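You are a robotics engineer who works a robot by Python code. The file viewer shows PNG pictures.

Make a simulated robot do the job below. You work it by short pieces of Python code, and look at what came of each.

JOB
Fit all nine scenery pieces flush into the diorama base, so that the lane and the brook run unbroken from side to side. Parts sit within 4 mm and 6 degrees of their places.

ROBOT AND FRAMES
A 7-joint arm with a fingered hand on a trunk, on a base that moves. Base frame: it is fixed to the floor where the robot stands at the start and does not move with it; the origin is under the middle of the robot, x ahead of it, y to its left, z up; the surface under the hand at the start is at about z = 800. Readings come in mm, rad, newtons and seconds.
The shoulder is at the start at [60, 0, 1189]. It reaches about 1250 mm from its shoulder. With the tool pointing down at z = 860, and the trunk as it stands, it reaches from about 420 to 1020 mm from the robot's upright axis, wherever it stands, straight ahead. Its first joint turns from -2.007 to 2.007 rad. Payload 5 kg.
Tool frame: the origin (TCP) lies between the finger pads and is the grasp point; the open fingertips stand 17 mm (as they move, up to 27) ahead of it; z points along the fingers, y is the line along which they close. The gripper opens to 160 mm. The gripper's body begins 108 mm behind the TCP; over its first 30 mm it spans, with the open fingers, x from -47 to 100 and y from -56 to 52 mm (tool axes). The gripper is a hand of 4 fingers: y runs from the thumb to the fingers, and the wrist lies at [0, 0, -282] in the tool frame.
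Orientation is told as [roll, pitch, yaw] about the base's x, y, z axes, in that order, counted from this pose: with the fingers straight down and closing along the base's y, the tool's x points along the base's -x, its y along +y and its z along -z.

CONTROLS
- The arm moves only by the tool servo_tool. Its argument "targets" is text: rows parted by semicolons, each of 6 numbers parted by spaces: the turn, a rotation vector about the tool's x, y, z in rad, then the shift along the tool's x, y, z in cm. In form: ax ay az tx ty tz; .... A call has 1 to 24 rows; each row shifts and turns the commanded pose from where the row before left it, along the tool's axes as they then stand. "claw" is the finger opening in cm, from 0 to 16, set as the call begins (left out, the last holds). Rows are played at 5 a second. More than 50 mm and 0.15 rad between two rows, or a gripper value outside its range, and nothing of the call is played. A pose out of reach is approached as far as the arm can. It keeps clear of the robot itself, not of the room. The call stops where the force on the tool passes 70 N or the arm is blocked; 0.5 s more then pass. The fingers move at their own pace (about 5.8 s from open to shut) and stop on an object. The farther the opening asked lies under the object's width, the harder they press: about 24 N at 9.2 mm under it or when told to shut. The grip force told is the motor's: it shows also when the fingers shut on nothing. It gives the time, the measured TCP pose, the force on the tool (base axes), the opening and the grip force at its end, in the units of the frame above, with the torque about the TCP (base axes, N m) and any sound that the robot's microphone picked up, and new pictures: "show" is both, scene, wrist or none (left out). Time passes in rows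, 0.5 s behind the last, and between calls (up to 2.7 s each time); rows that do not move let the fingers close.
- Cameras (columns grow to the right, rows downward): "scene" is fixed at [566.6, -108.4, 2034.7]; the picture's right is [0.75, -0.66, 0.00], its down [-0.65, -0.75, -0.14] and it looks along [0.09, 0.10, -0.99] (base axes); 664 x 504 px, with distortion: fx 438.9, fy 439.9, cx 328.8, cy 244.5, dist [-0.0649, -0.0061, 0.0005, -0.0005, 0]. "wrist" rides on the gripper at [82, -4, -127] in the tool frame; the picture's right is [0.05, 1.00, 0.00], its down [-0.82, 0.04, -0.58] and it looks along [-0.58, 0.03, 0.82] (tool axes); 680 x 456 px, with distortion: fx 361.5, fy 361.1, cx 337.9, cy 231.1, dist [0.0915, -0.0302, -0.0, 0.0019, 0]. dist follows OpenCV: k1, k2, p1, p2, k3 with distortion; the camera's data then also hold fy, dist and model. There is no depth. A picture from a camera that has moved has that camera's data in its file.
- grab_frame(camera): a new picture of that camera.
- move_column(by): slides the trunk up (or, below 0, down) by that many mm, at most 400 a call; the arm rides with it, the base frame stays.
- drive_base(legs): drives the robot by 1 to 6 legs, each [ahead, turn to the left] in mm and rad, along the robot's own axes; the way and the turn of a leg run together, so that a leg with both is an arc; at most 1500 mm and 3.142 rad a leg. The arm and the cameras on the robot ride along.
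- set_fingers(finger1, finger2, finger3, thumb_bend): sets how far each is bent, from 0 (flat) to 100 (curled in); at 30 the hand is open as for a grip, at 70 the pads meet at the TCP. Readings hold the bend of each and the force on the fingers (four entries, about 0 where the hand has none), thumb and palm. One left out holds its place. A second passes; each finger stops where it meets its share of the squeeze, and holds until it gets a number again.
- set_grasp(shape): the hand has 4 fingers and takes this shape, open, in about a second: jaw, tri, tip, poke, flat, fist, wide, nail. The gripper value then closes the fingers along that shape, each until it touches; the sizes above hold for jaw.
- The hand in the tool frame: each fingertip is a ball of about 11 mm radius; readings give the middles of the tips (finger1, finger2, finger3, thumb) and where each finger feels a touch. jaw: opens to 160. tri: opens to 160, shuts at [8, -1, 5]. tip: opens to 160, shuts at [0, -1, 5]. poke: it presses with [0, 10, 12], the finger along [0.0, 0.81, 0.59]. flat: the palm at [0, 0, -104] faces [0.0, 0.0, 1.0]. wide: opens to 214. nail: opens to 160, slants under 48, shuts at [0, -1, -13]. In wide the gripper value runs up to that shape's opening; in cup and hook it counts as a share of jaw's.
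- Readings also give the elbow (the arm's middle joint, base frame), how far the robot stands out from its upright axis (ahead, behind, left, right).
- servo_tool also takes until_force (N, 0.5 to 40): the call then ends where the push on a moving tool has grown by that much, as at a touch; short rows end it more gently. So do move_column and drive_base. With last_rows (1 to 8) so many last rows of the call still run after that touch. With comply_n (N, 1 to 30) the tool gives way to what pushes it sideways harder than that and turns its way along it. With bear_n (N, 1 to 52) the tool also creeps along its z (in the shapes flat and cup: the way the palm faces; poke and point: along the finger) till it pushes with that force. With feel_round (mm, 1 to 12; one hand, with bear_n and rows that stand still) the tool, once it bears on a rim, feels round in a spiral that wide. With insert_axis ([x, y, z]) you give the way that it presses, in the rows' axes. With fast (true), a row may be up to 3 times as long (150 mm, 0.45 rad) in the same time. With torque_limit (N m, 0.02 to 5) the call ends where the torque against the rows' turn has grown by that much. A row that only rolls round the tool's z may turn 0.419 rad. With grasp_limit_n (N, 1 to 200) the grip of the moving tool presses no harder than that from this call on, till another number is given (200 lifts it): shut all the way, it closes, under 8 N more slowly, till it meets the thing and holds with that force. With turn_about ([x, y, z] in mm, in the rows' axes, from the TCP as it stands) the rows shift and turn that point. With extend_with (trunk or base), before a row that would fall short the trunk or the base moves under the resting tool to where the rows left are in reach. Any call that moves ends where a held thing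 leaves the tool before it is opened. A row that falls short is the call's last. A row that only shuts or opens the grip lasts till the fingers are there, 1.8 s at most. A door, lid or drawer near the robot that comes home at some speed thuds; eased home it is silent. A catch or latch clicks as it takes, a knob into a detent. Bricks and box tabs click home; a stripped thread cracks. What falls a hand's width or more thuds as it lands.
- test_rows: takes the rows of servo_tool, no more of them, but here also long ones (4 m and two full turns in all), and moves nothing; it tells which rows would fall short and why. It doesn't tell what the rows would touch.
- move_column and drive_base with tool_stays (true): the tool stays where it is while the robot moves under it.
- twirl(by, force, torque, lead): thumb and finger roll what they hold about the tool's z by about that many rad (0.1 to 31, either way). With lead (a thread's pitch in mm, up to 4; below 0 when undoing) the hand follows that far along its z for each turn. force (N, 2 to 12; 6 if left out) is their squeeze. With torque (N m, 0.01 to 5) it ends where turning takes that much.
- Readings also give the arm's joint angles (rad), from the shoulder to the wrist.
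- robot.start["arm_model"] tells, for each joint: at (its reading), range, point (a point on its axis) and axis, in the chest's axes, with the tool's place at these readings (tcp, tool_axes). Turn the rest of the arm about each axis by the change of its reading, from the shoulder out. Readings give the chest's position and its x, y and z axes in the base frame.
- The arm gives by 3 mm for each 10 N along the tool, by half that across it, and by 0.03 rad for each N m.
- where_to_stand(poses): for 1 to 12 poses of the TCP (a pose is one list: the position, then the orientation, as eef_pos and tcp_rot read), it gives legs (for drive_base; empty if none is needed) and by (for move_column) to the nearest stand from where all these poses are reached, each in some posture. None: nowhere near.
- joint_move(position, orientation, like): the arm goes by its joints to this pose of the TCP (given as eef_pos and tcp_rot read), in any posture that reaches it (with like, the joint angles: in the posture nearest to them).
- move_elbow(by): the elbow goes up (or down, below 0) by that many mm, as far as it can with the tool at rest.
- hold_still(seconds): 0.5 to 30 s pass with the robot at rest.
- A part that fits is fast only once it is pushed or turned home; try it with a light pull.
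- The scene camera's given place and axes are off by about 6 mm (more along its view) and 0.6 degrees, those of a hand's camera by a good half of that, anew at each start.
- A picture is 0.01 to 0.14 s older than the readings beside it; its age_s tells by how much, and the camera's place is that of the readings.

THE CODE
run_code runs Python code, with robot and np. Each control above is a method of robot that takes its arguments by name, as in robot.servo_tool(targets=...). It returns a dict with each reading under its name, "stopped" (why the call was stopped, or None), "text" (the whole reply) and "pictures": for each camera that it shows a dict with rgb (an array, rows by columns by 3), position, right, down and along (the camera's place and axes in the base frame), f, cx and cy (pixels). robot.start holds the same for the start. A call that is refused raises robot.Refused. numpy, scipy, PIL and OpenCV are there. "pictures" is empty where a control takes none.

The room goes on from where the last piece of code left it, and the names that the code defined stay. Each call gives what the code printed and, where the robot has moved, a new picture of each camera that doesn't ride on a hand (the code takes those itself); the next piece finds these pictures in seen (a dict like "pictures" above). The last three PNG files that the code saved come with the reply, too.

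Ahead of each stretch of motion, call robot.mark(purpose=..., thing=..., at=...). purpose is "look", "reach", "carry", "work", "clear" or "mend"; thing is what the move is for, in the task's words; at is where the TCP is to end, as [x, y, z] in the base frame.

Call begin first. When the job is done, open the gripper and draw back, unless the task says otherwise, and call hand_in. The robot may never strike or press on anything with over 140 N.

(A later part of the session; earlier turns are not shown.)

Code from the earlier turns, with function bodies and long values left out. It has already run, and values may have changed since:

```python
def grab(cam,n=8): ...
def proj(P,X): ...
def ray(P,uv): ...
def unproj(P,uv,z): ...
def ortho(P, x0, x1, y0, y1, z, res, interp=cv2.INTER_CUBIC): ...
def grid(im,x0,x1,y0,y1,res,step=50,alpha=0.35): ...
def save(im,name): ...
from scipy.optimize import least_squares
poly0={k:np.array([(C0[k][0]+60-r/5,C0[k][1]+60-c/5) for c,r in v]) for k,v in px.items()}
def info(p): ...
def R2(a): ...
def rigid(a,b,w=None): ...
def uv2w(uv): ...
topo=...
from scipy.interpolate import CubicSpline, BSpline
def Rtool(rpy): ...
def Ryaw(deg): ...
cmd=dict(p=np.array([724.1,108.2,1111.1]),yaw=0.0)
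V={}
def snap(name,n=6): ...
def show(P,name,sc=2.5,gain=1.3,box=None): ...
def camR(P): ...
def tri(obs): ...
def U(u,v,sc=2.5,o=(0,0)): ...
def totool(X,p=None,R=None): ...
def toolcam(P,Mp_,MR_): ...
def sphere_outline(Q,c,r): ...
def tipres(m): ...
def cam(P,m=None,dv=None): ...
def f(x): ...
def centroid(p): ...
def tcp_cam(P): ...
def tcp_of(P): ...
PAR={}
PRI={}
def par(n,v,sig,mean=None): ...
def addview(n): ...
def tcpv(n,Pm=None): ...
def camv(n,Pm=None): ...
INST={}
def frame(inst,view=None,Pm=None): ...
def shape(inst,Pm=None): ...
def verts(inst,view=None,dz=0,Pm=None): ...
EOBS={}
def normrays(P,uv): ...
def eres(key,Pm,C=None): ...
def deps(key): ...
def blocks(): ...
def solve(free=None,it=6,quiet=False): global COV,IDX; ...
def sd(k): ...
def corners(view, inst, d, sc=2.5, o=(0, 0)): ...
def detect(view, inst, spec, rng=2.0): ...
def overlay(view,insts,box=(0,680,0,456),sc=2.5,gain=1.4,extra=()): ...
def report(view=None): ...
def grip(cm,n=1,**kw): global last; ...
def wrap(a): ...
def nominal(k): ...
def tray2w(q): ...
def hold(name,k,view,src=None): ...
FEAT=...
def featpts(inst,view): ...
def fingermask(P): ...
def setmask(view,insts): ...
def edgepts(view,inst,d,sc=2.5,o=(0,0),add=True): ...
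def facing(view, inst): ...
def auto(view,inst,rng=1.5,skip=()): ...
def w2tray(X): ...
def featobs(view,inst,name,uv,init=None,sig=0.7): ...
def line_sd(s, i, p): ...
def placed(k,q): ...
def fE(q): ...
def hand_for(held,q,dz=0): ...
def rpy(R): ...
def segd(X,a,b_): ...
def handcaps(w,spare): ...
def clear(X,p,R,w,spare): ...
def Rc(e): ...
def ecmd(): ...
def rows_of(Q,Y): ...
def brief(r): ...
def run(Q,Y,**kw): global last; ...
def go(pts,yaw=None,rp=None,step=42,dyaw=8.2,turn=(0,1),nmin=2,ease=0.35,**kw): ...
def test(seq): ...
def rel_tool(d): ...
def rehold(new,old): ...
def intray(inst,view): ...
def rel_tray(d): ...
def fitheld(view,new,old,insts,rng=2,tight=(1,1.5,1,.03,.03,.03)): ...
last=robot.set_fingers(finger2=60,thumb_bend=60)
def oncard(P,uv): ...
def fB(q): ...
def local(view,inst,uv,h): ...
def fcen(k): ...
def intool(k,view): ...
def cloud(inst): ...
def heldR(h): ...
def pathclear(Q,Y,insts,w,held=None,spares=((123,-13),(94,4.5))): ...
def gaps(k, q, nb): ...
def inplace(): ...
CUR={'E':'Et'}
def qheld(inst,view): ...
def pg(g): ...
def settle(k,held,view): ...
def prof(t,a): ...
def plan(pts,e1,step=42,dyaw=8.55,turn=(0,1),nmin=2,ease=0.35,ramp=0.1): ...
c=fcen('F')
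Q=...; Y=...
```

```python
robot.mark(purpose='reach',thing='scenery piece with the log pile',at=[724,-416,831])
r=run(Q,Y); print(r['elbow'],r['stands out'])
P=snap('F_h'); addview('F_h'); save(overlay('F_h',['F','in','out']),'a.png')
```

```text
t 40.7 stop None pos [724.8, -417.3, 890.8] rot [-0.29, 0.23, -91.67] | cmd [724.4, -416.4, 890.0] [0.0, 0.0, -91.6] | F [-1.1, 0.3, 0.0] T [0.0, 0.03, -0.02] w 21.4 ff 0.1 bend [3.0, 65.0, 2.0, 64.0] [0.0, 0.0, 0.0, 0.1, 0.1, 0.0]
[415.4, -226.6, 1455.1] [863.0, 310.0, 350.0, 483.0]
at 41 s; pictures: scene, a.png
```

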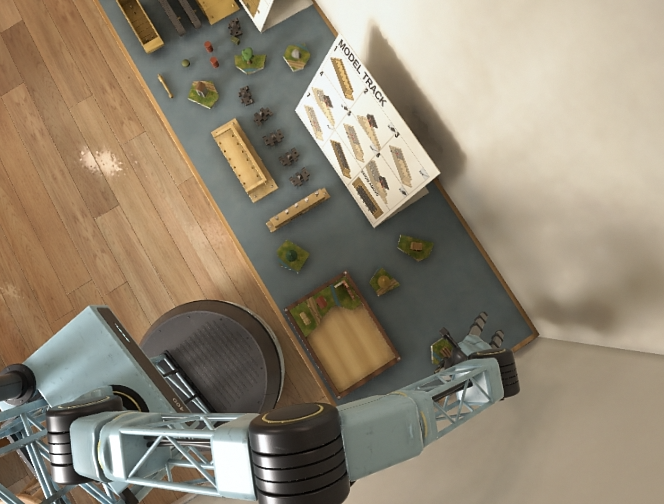

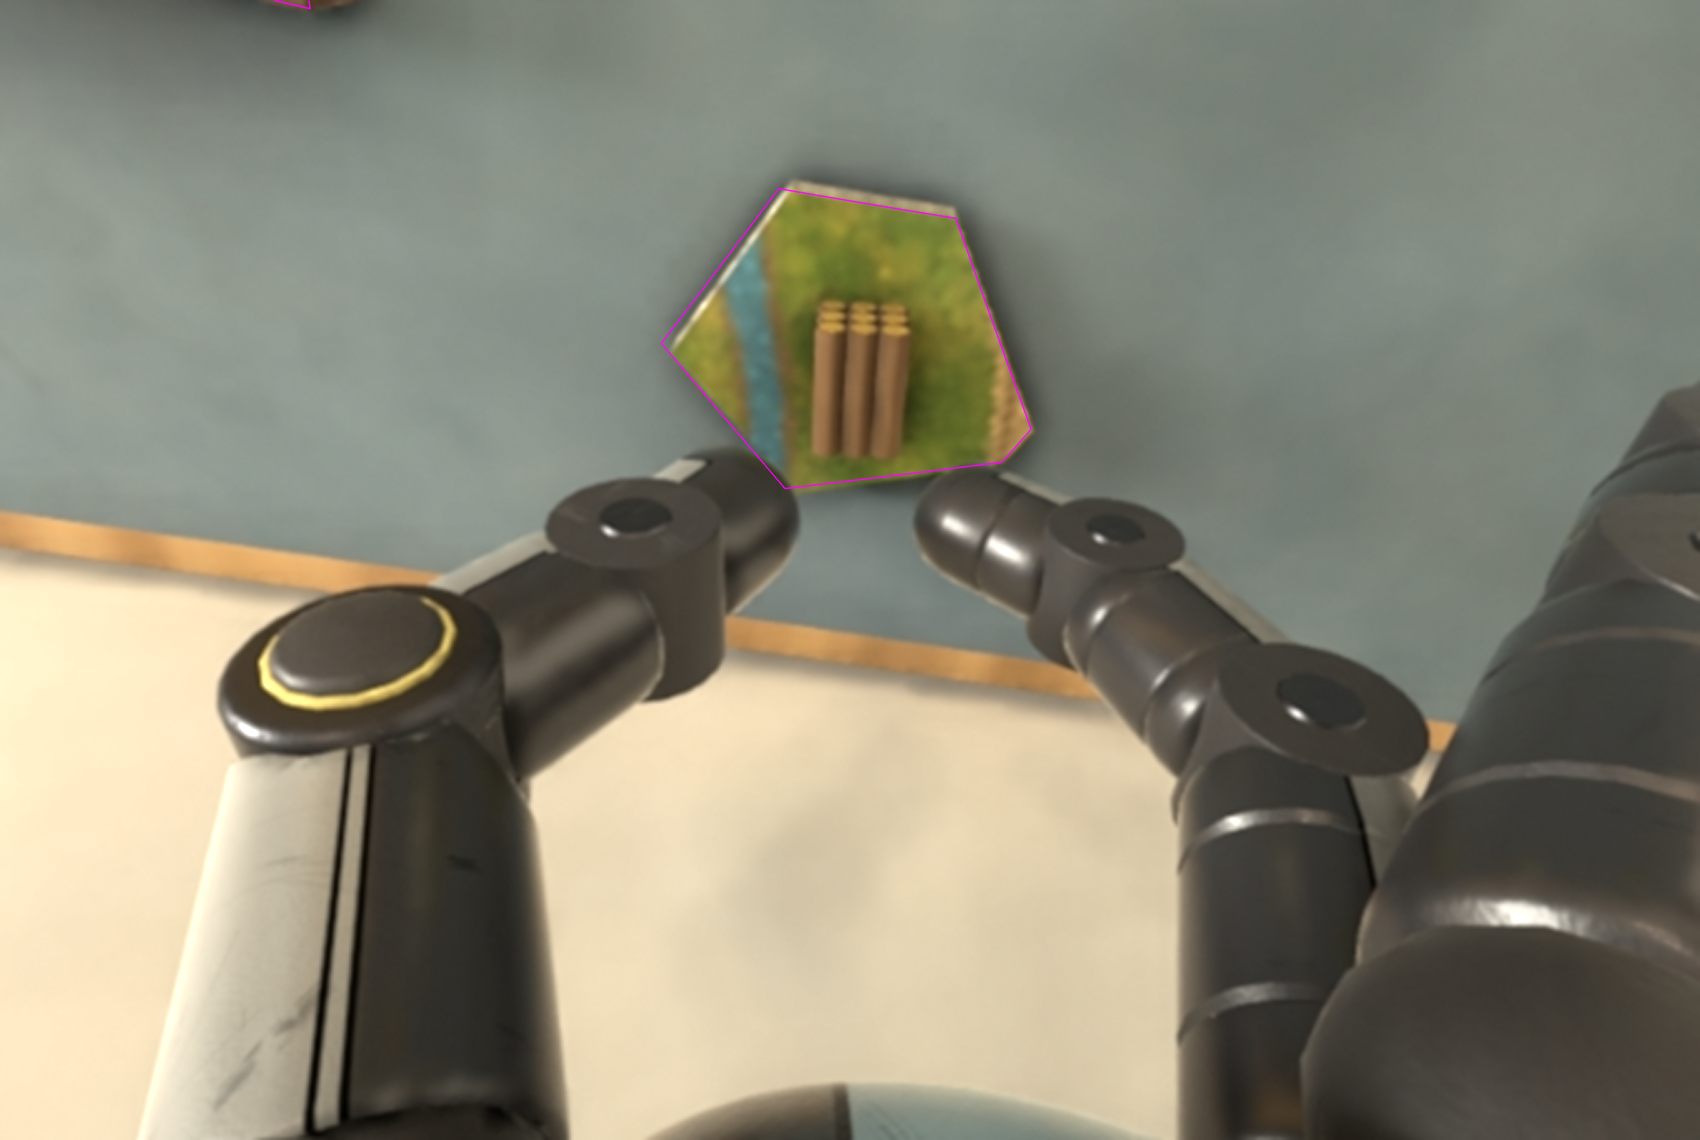

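```python
corners('F_h','F',{0:(958,220),1:(1033,431),2:(1003,463),3:(790,493),4:(671,352),5:(790,194)}); solve(['v:F_h','p:F','s:F'],quiet=True)
FEAT['F']=(11.5,17,22); setmask('F_h',['F'])
for _ in range(2): auto('F_h','F'); solve(it=3)
report(['F_h']); print(info(shape('F')),centroid(shape('F')))
for h in (3.5,14,18,22): print(h,local('F_h','F',[U(*q) for q in [(864,306),(863,329),(814,390),(907,392),(857,457)]],h))
def target(k,want,q0=None,w=None):
    nb=inplace()
    def f_(q):
        g=gaps(k,q,nb); return np.concatenate([(g[n]-v)*(w or {}).get(n,1) for n,v in want.items()])
    q=least_squares(f_,nominal(k) if q0 is None else q0).x; print(k,'target',q[:2].round(2),np.degrees(q[2]).round(2),pg(gaps(k,q,nb))); return q
qF=target('F',dict(X=.3,E=.3)); print(placed('F',qF).round(1).tolist())
save(overlay('F_h',['F'],(240,440,50,220),7),'a.png')
```

```text
cost 314.7 mount [ 3.6857 -1.3329 -5.1449  0.0061 -0.0044  0.0014] zt [810.5] th [8.5] zb [824.3]
cost 314.7 mount [ 3.688  -1.332  -5.1428  0.0061 -0.0044  0.0014] zt [810.5] th [8.5] zb [824.3]
('F_h', 'F') 0:0.02(55) 1:-0.01(7) 2:-0.06(32) 3:0.00(29) 4:0.00(49) 5:-0.06(41)
v0<123> 56.2 v1<122> 11.1 v2<134> 56.0 v3<117> 48.8 v4<104> 48.0 v5<121> 37.5 [0.10150812 0.07770374]
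3.5 [[-0.3, -15.2], [-0.4, -9.8], [11.0, 5.9], [-11.9, 5.6], [-0.4, 23.9]]
14 [[-0.1, -18.7], [-0.1, -13.6], [10.7, 1.3], [-11.1, 1.0], [-0.1, 18.5]]
18 [[-0.0, -20.1], [-0.0, -15.0], [10.6, -0.4], [-10.8, -0.7], [-0.0, 16.4]]
22 [[0.1, -21.4], [0.1, -16.5], [10.4, -2.1], [-10.5, -2.4], [0.0, 14.3]]
F target [-80.65 -89.38] 1.13 {'B': [-0.25, -0.54], 'E': [0.4, 0.2], 'X': [0.19, 0.41]}
[[-100.3, -123.9], [-126.2, -74.0], [-120.4, -64.4], [-65.8, -51.7], [-34.5, -89.0], [-63.0, -127.6]]
at 41 s; pictures: a.png
```

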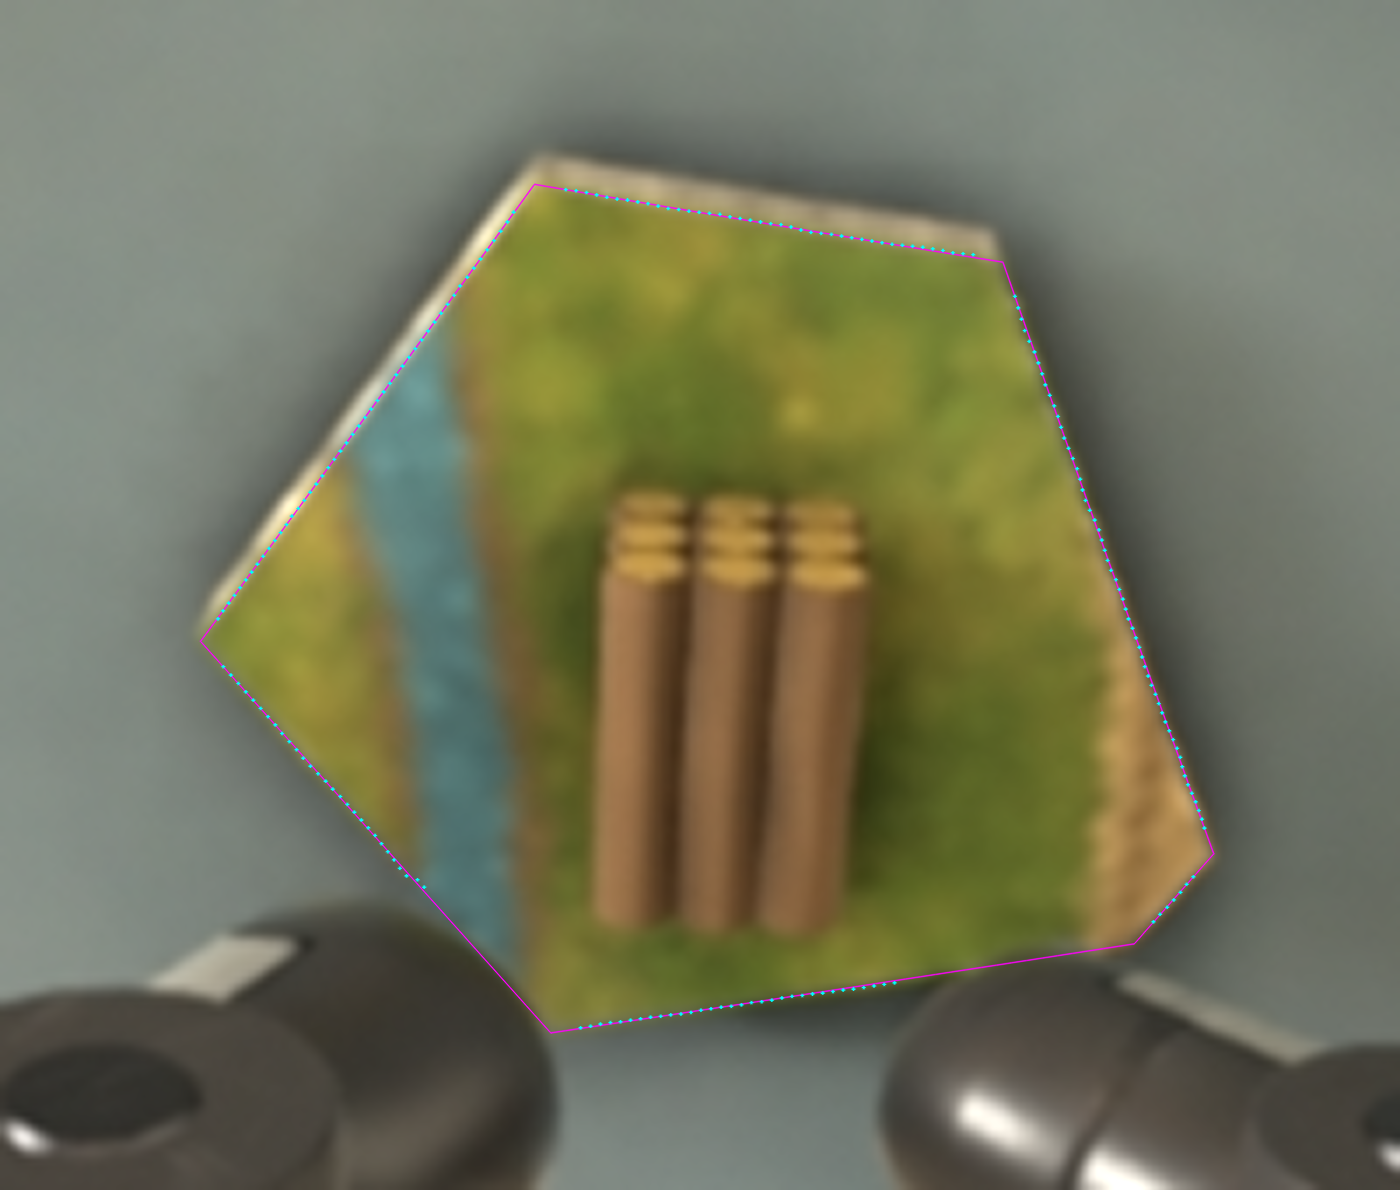

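```python
c=fcen('F'); yaw=np.degrees(PAR['p:F'][2]-qF[2])+90+0.5; print(c,yaw)
r=go([(c[0]-0.3,c[1],PAR['zt'][0]+20.0)],yaw,step=13,claw=3.3,ease=0.45)
P=snap('F_l'); addview('F_l'); setmask('F_l',['F'])
for g_ in (3.5,1.5): auto('F_l','F',g_); solve(['v:F_l'],quiet=True)
report(['F_l']); d=intool('F','F_l'); print(d)
save(overlay('F_l',['F'],(200,480,50,300),4),'a.png')
def closeon(k,view,cm,limit=8,others=()):
    r=grip(cm,grasp_limit_n=limit); print([l for l in r['text'].split('\n') if l.startswith(('touch','mean'))])
    n=k+'_g'; snap(n); V[n]['tcp']=tcpv(view); addview(n); hold(k+'h',k,n); PRI['p:'+k+'h'][1][3:5]=.01; PRI['p:'+k+'h'][1][2]=.5; setmask(n,[k+'h']+list(others))
    for g_ in (4,2.5,1.5): auto(n,k+'h',g_); solve(['p:'+k+'h'],quiet=True)
    report([n]); print(PAR['p:'+k+'h'][:3],np.degrees(PAR['p:'+k+'h'][3:])); save(overlay(n,[k+'h'],(200,480,50,300),4),'b.png')
if abs(d[0])<3 and abs(d[1])<2.5 and d[2]<22: closeon('F','F_l',1.2)
```

```text
[ 725.74967953 -417.55890472] -91.35708304636486
t 42.6 stop None pos [725.8, -416.9, 830.7] rot [-0.23, 0.23, -91.62] | cmd [725.4, -417.6, 830.5] [0.0, 0.0, -91.36] | F [-1.4, 0.4, -0.1] T [0.02, 0.01, 0.0] w 34.6 ff 0.0 bend [3.0, 62.0, 2.0, 61.0] [0.0, 0.0, 0.1, 0.0, 0.0, 0.0]
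('F_l', 'F') 0:0.00(35) 2:-0.27(27) 3:0.44(16) 4:-0.18(53) 5:0.07(55)
[-0.61 -0.01 19.93]
t 43.9 stop None pos [725.8, -416.8, 830.2] rot [-0.23, 0.23, -91.62] | cmd [725.4, -417.6, 830.5] [0.0, 0.0, -91.36] | F [0.1, 0.4, 0.9] T [0.05, 0.03, 0.0] w 17.9 ff 8.5 bend [11.0, 67.0, 11.0, 65.0] [0.1, 6.7, 0.1, 0.0, 6.9, 0.0]
[0.1, 6.7, 0.1, 0.0, 6.9, 0.0] [[30.6, 115.2, -7.0], [0.0, 18.3, 5.9], [-29.7, 113.8, -5.9], [-0.2, -21.7, 4.3]]
['mean force: [-0.06, -0.07, -0.01]', 'touch: [-, [-0.2, 9.6, 6.1], -, [-0.3, -12.1, 4.4]]']
('F_g', 'Fh') 0:-0.03(40) 2:-0.15(19) 3:0.18(6) 4:-0.11(61) 5:0.04(55)
[-0.56535629 -0.52466298 19.44587413] [  0.77382665  -0.11659394 -89.00282321]
at 44 s; pictures: scene, a.png, b.png
```

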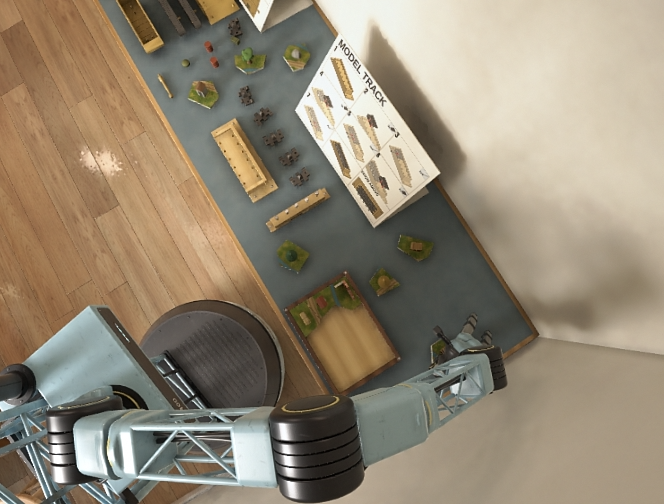

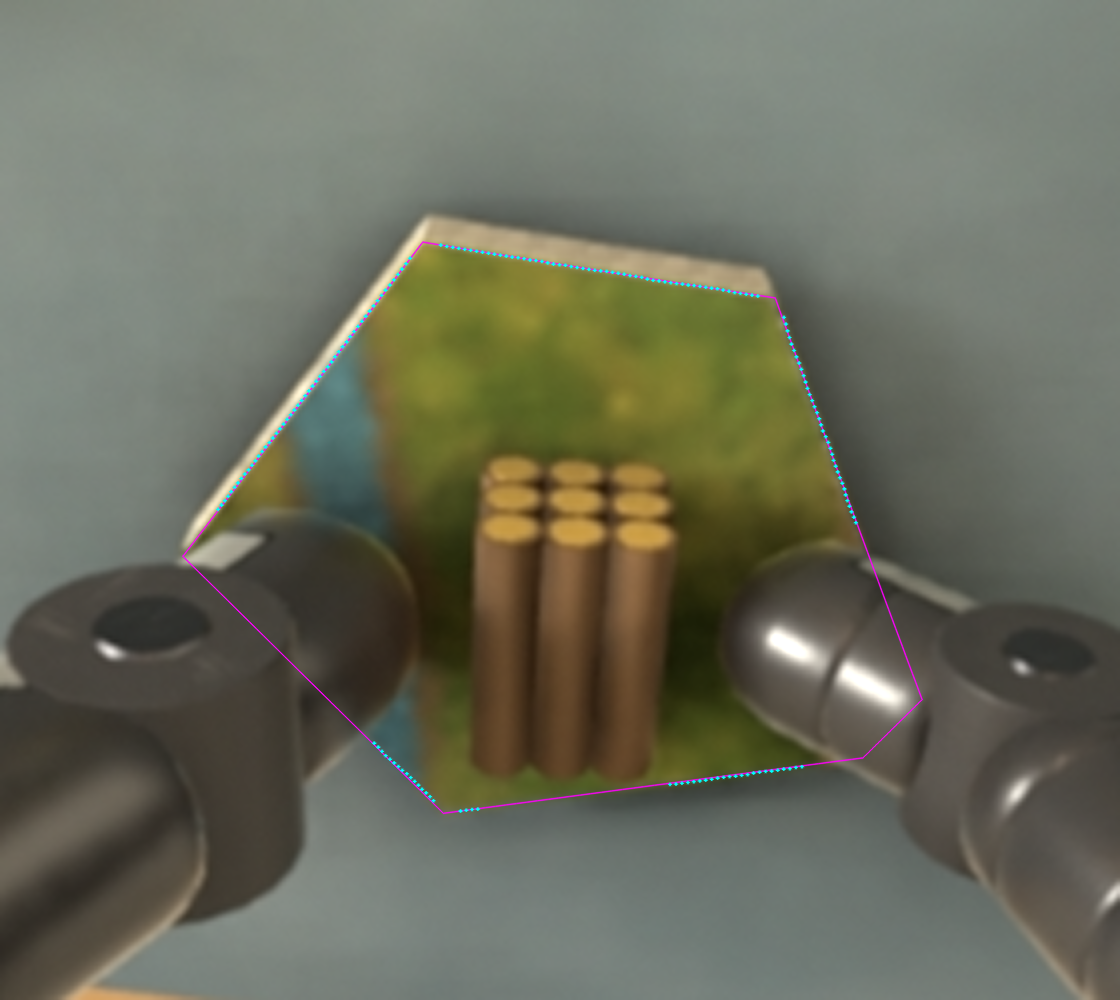

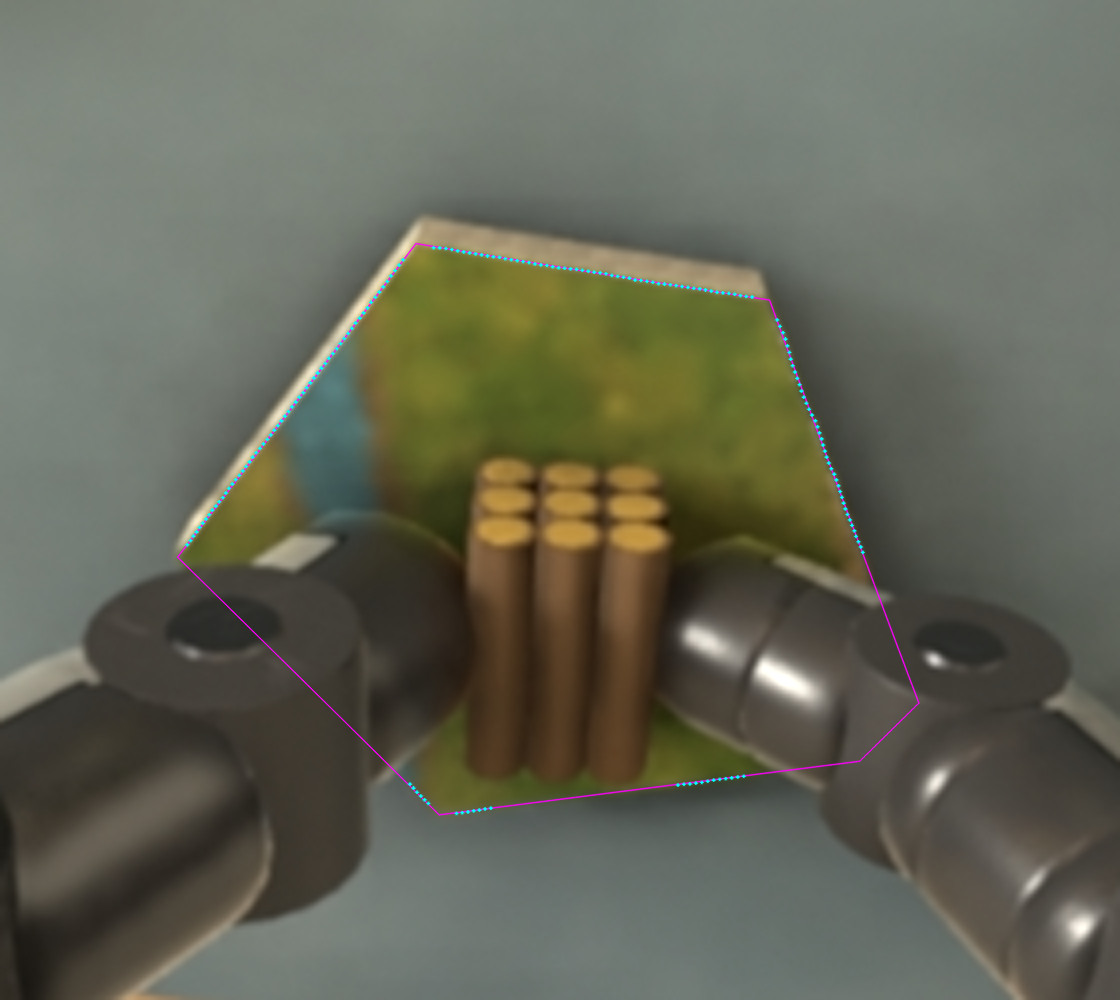

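```python
solve(it=2); qF=target('F',dict(X=.3,E=.3))
p,R=hand_for('Fh',qF); print('at place',{i:min(clear(cloud(i),p,R,w,(94,4.5)).items(),key=lambda x:x[1]) for i in ['X','Et','Bt'] for w in (28,)})
p,R=hand_for('Fh',qF+[-0.6,-6,0],14); e=rpy(R); print(e); e[:2]=0
Q,Y=plan([cmd['p']+[0,0,60],(660,-310,895),(p[0]+8,p[1]-40,890),p],e,step=32,turn=(0.08,0.965),ease=0.16,ramp=0.04)
assert pathclear(Q,Y,['X','Et','Bt','C'],18,'Fh')>4 and len(Q)<=25
robot.mark(purpose='carry',thing='scenery piece with the log pile',at=[float(v) for v in hand_for('Fh',qF)[0]])
r=run(Q,Y); print(r['elbow'],r['stands out'])
P=snap('F_p'); addview('F_p'); save(overlay('F_p',['Fh','Et','Bt','in','out','X','A']),'a.png')
```

```text
cost 322.2 mount [ 3.6603 -1.3146 -4.9226  0.0063 -0.0045  0.0013] zt [810.3] th [8.5] zb [824.1]
F target [-80.5  -89.42] 0.99 {'B': [-0.14, -0.42], 'E': [0.2, 0.4], 'X': [0.41, 0.19]}
at place {'X': ('th', np.float64(30.0)), 'Et': ('f2', np.float64(36.9)), 'Bt': ('f3', np.float64(1.4))}
[-0.18091448  0.19556571 81.01824786]
rows 24 {'X': (29.3, 'f3', 14.6), 'Et': (18.5, 'f3', 18.5), 'Bt': (7.2, 'f3', 21.7), 'C': (50.6, 'f3', 12.0)}
t 49.4 stop None pos [560.5, -159.6, 858.9] rot [0.0, -0.11, 80.73] | cmd [559.1, -160.4, 857.8] [0.0, 0.0, 81.02] | F [0.3, 1.1, 0.6] T [0.0, 0.01, 0.03] w 17.5 ff 8.1 bend [24.0, 66.0, 23.0, 65.0] [0.0, 6.9, 0.1, 0.1, 6.8, 0.1]
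[329.6, -248.5, 1532.6] [638.0, 310.0, 350.0, 350.0]
at 49 s; pictures: scene, a.png
```

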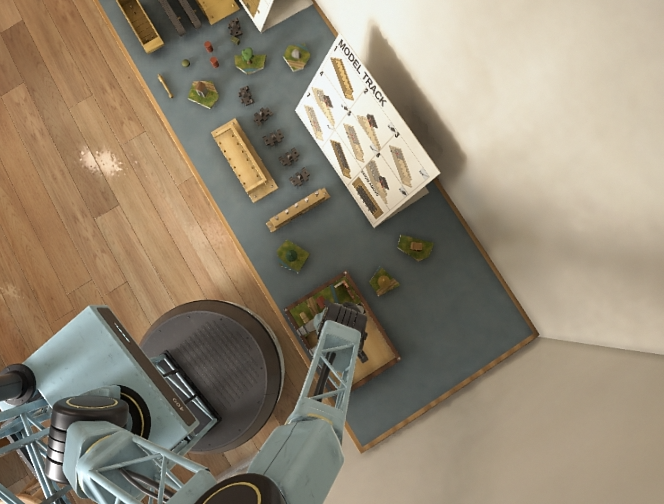

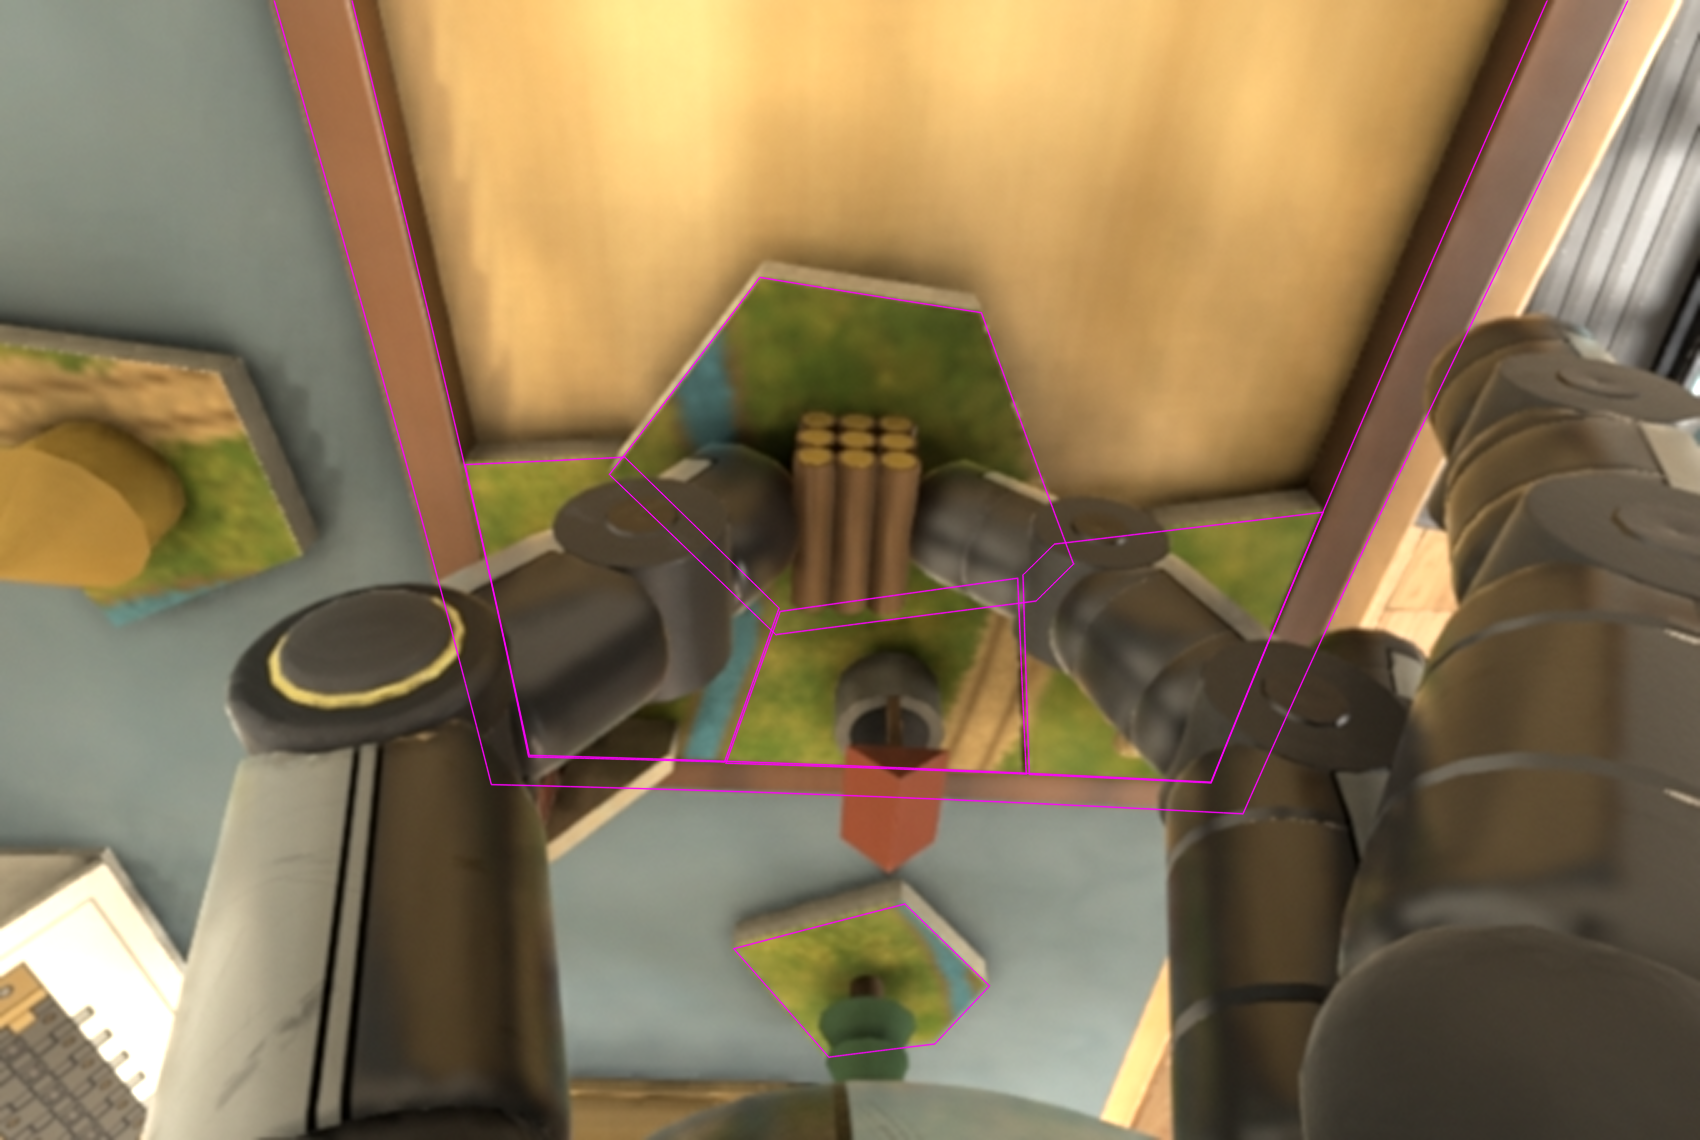

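```python
def free_edges(k,present):
    t=topo[k]; out=[]
    for i in range(len(t)):
        a,b_=t[i],t[(i+1)%len(t)]
        own=[m for m in topo if m!=k and a in topo[m] and b_ in topo[m]]
        if own and own[0] not in present: out.append(i)
    return out
def free_rim(present):
    sp={0:[('X',0,.335),('H',.335,.70),('A',.70,1)],1:[('A',0,.355),('C',.355,.79),('D',.79,1)],2:[('D',0,.37),('G',.37,.67),('B',.67,1)],3:[('B',0,.27),('E',.27,.72),('X',.72,1)]}
    out={e:[(a+.012,b_-.012) for k,a,b_ in v if k not in present] for e,v in sp.items()}; return {e:v for e,v in out.items() if v}
def scene_edges(view,rng,held=None,seated=False,table=None):
    present=set(CUR)|{'X'}|({INST[held]['shape']} if seated else set())
    for k,i in dict(CUR,X='X').items(): detect(view,i,{e:0 for e in free_edges(k,present)},rng)
    fc=facing(view,'out'); detect(view,'out',{e:0 for e in range(4) if fc[e]<-0.5},rng); fc=facing(view,'in'); detect(view,'in',{e:v for e,v in free_rim(present).items() if fc[e]<-3},rng)
    for k in (ONTABLE if table is None else table): auto(view,k,rng)
    if held:
        if seated: detect(view,held,{e:0 for e in free_edges(INST[held]['shape'],present)},rng)
        else: auto(view,held,rng)
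def fitview(view,new=None,old=None,seated=False,full=False,tight=(.7,.7,.5,.012,.012,.015),extra=(),rngs=(3,1.5)):
    ins=list(CUR.values())+['X']+list(ONTABLE); addview(view)
    if new: fitheld(view,new,old,ins,tight=tight)
    else: setmask(view,ins)
    for g_ in rngs:
        scene_edges(view,g_,new,seated); solve(['v:'+view]+(['p:'+new] if new else [])+list(extra),quiet=True)
    if full: solve(it=2)
    report([view])
    if new: print(intray(new,view),pg(gaps(INST[new]['shape'],qheld(new,view),inplace())))
    print('tcp-cmd in tray axes',((tcpv(view)[0]-cmd['p'])@frame('X')[1]).round(2),(rpy(tcpv(view)[1])-ecmd()).round(2))
    return ins+['in','out']+([new] if new else [])
ONTABLE=list('ACD')
ins=fitview('F_p','Fh2','Fh',full=True); qF=target('F',dict(X=.3,E=.3)); print(PAR['dim'])
save(overlay('F_p',ins,sc=2.8),'a.png')
```

```text
cost 389.2 mount [ 3.6171 -1.3931 -5.0058  0.0058 -0.0045  0.0014] zt [810.3] th [8.5] zb [824.1]
('F_p', 'Bt') 4:-0.33(39)
('F_p', 'X') 1:0.07(36)
('F_p', 'out') 0:-0.32(123) 2:0.10(95) 3:-0.22(100)
('F_p', 'in') 0:0.23(122) 2:-1.69(15)
('F_p', 'A') 0:0.00(29) 1:-0.59(28) 2:0.14(27) 3:0.10(17)
('F_p', 'C') 0:-0.03(4) 1:-0.18(48) 2:0.01(9) 3:-0.17(43)
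('F_p', 'Fh2') 0:0.17(40) 2:-0.01(18) 3:0.14(7) 4:0.09(61) 5:-0.09(55)
(array([-80.37026329, -93.2293206 ,  14.25751473]), array([0.97227331, 0.59033421, 0.76767582])) {'B': [1.87, 1.65], 'E': [3.78, 4.16], 'X': [2.68, 2.75]}
tcp-cmd in tray axes [0.77 1.63 0.97] [ 0.07 -0.14 -0.24]
F target [-80.43 -89.46] 1.02 {'B': [-0.16, -0.43], 'E': [0.23, 0.37], 'X': [0.37, 0.23]}
[260.03447046 179.56154701  11.64161914]
at 49 s; pictures: a.png
```

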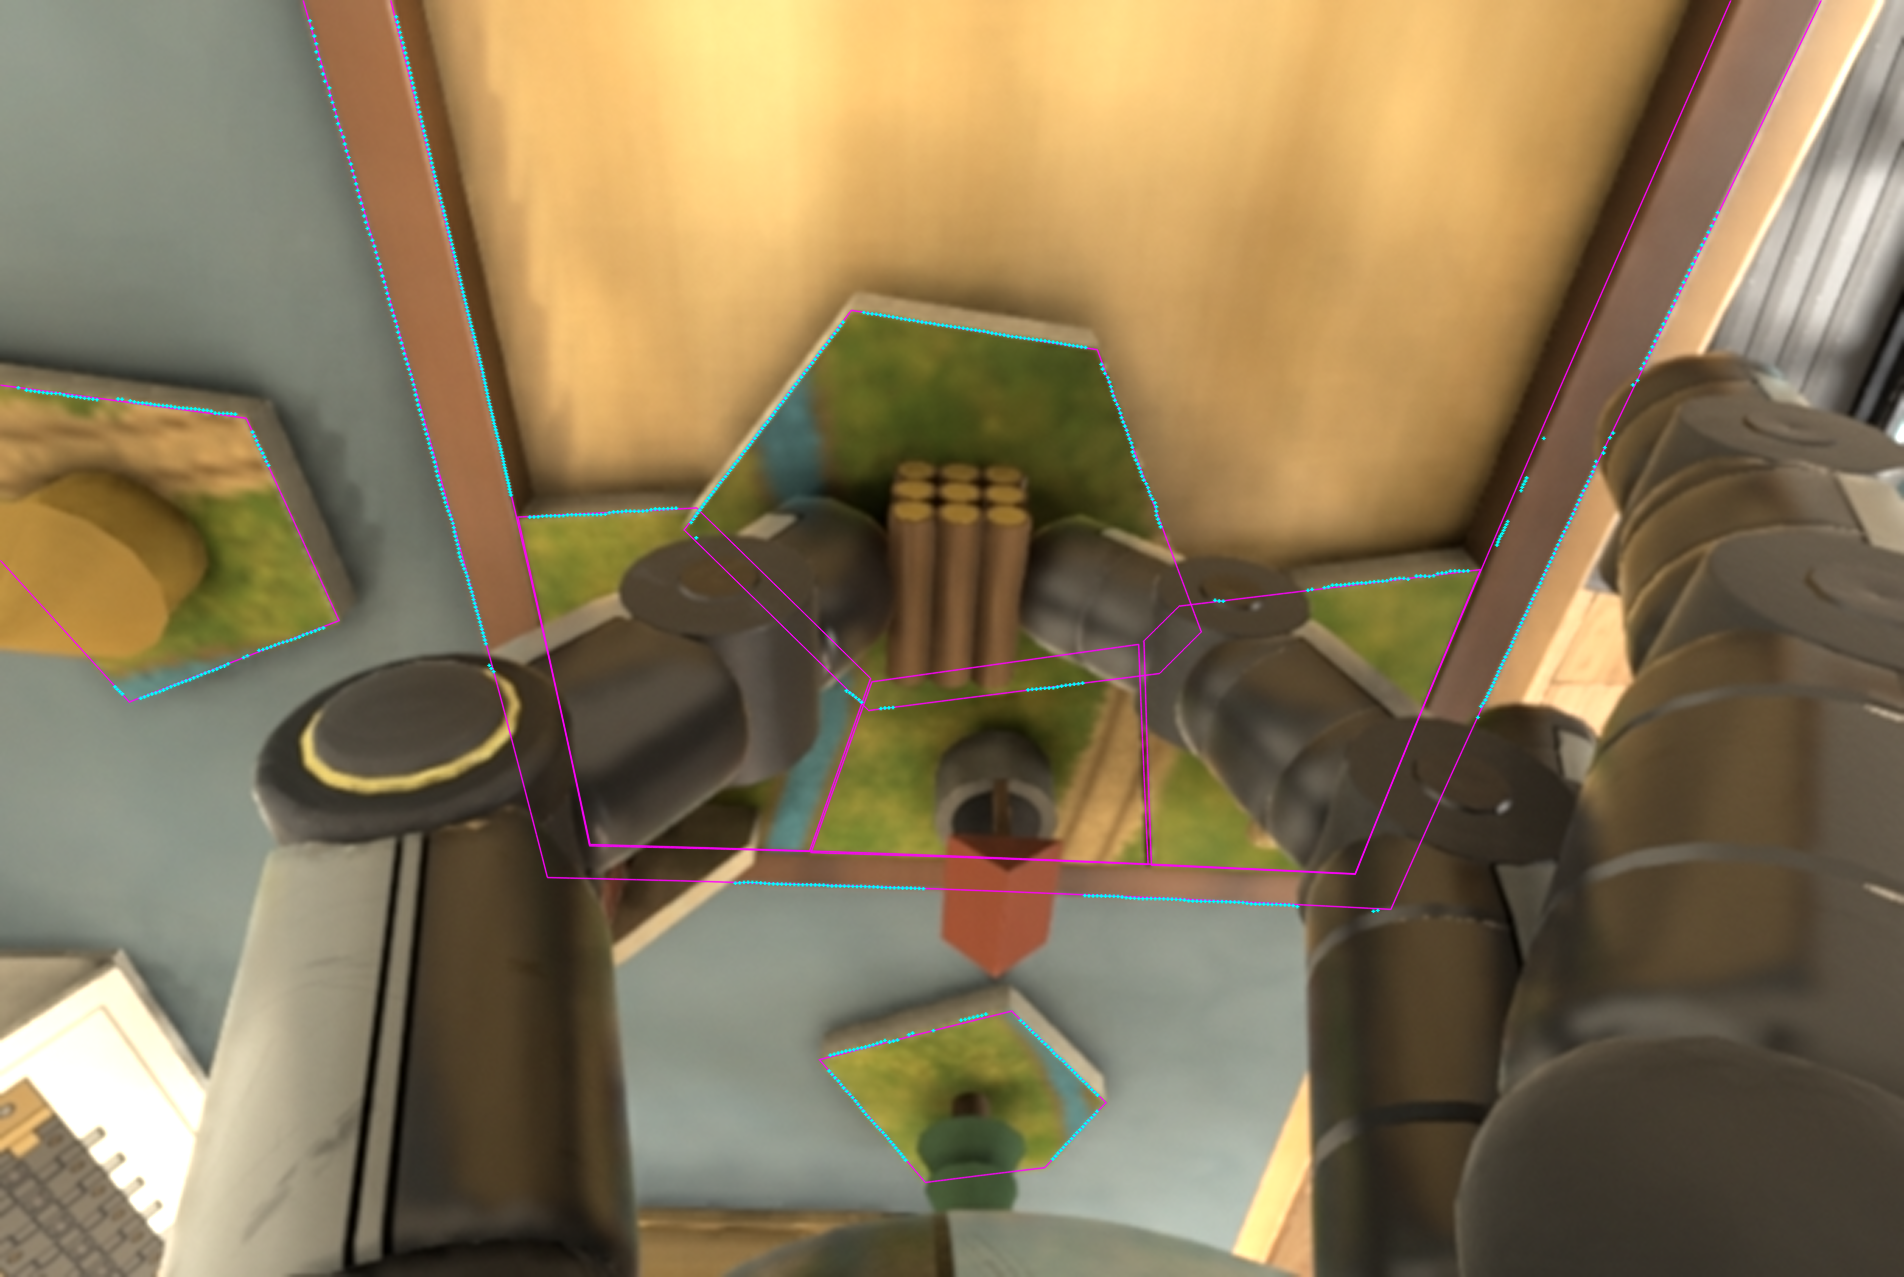

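```python
r=go([rel_tray([0.2,0.2,-10]),rel_tray([0.4,1.0,-12.3]),rel_tray([0.7,5.5,-12.6]),rel_tray([0.7,6.5,-14.0])],step=4,ease=0.2)
P=snap('F_d'); ins=fitview('F_d','Fh3','Fh2',seated=True)
show(P,'b.png',4,1.5,(150,580,70,350))
```

```text
t 50.8 stop None pos [562.1, -154.0, 844.6] rot [0.23, 0.0, 80.73] | cmd [560.8, -154.1, 843.8] [0.0, 0.0, 81.02] | F [-3.7, -3.8, 1.8] T [0.0, 0.09, 0.05] w 17.2 ff 8.1 bend [26.0, 66.0, 23.0, 65.0] [0.0, 8.1, 0.1, 0.1, 6.0, 0.1]
('F_d', 'Bt') 4:0.05(46)
('F_d', 'X') 1:0.00(31)
('F_d', 'out') 0:-0.38(85) 2:1.26(33) 3:0.11(101)
('F_d', 'in') 0:0.04(85) 2:-0.63(58)
('F_d', 'A') 0:0.04(30) 1:-0.17(34) 2:0.10(28) 3:-0.04(18)
('F_d', 'C') 0:0.16(4) 1:-0.33(37) 2:0.02(8) 3:-0.56(47)
('F_d', 'Fh3') 0:-0.04(46) 4:-0.02(61) 5:0.01(55)
(array([-79.33199782, -88.45626851,  -0.70929398]), array([0.86006578, 0.41565269, 1.13127296])) {'B': [0.26, -0.03], 'E': [-0.43, -0.41], 'X': [-1.07, -1.32]}
tcp-cmd in tray axes [ 1.89  0.37 -0.04] [ 0.17 -0.22 -0.19]
at 51 s; pictures: scene, b.png
```

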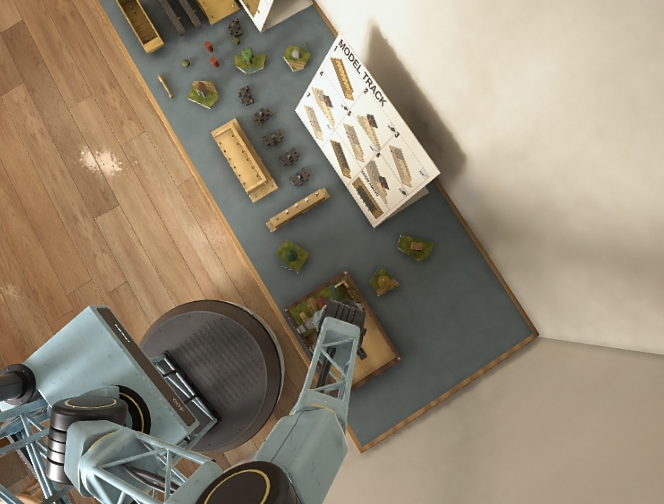

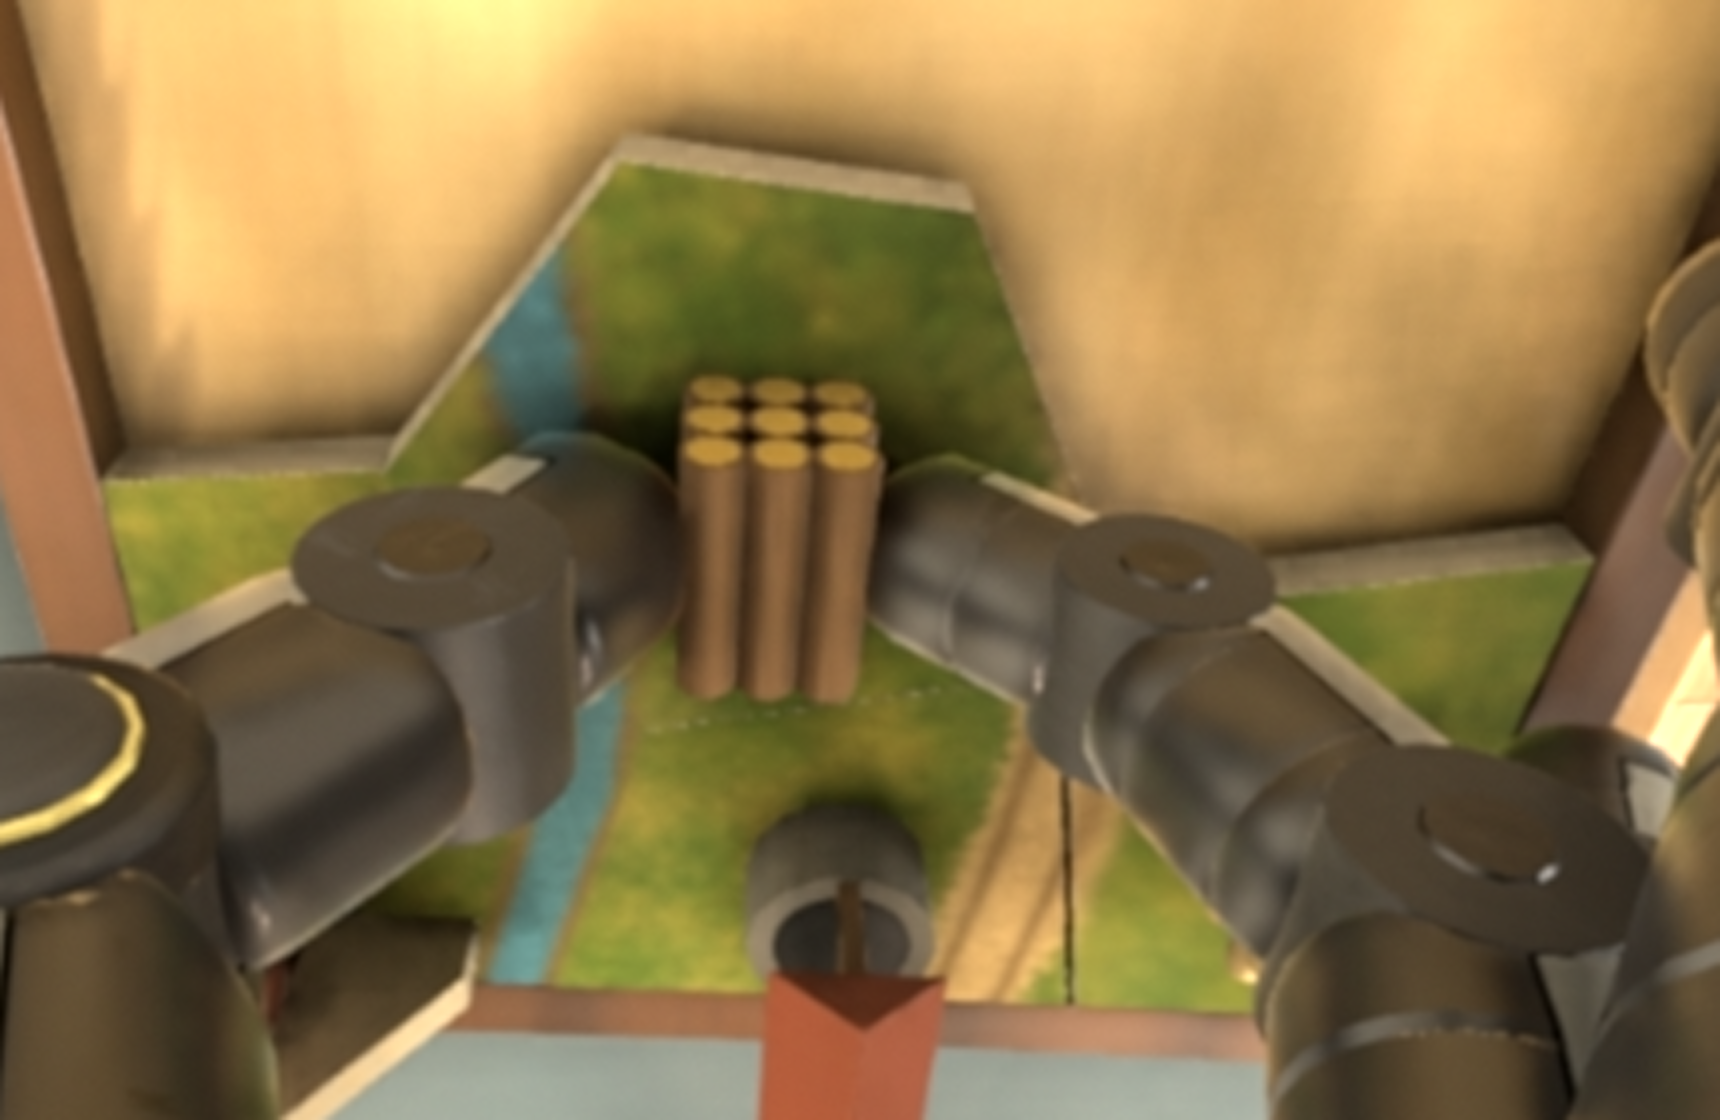

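```python
robot.mark(purpose='clear',thing='scenery piece with the log pile',at=[561,-154,920])
r=grip(3.2)
P=snap('F_r'); addview('F_r'); settle('F','Fh3','F_d'); ins=fitview('F_r',extra=['p:Ft']); print(pg(gaps('F',PAR['p:Ft'],inplace())))
show(P,'b.png',4,1.5,(150,580,70,350))
c=centroid(poly0['G'])+[2,0]; yaw=np.degrees(PAR['p:G'][2])+90; print(c,yaw)
Q,Y=plan([cmd['p']+[0,0,95],(575,-40,955),(c[0]-15,c[1]-60,960),(c[0],c[1],920)],[0,0,yaw],step=48,turn=(0.2,0.95),ease=0.2)
print(pathclear(Q,Y,['X','Et','Bt','Ft','A','G'],32)); test([(Q[8],Y[8]),(Q[-1],Y[-1]),(Q[-1]-[0,0,90],Y[-1])])
```

```text
t 53.1 stop None pos [562.0, -154.2, 844.6] rot [0.17, -0.11, 80.84] | cmd [560.8, -154.1, 843.8] [0.0, 0.0, 81.02] | F [-0.3, -0.2, 0.4] T [-0.01, -0.01, 0.04] w 31.8 ff 0.0 bend [4.0, 62.0, 2.0, 61.0] [0.1, 0.0, 0.0, 0.0, 0.0, 0.0]
[0.1, 0.0, 0.0, 0.0, 0.0, 0.0] [[30.2, 123.6, -12.9], [-0.2, 25.7, 7.5], [-30.3, 123.2, -14.1], [0.8, -29.0, 3.5]]
('F_r', 'Bt') 4:-0.43(40)
('F_r', 'Ft') 0:0.32(42) 4:0.26(61) 5:-0.26(55)
('F_r', 'X') 1:0.72(37)
('F_r', 'out') 0:-0.50(77) 2:0.12(64) 3:-0.25(109)
('F_r', 'in') 0:0.15(87) 2:-1.48(16)
('F_r', 'A') 0:0.06(30) 1:-0.67(33) 2:0.23(28) 3:-0.02(17)
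('F_r', 'C') 0:0.21(4) 1:-0.48(36) 2:0.04(7) 3:-0.44(47)
tcp-cmd in tray axes [1.59 0.1  0.47] [ 0.12 -0.18 -0.24]
{'B': [0.23, -0.09], 'E': [0.02, -0.08], 'X': [-0.45, -0.8]}
[699.98560899 613.25026325] 113.53099611686484
rows 23 {'X': (28.1, 'th', 0.0), 'Et': (35.1, 'f2', 2.3), 'Bt': (1.4, 'f3', 0.0), 'Ft': (2.6, 'th', 0.0), 'A': (57.9, 'f2', 8.4), 'G': (42.5, 'f2', 23.0)}
1.4
every row is in reach
fingertips at the last pose, as now bent (base frame): [[600.0, 537.0, 843.0], [677.0, 603.0, 823.0], [575.0, 592.0, 844.0], [728.0, 625.0, 826.0]]
at 53 s; pictures: scene, b.png
```

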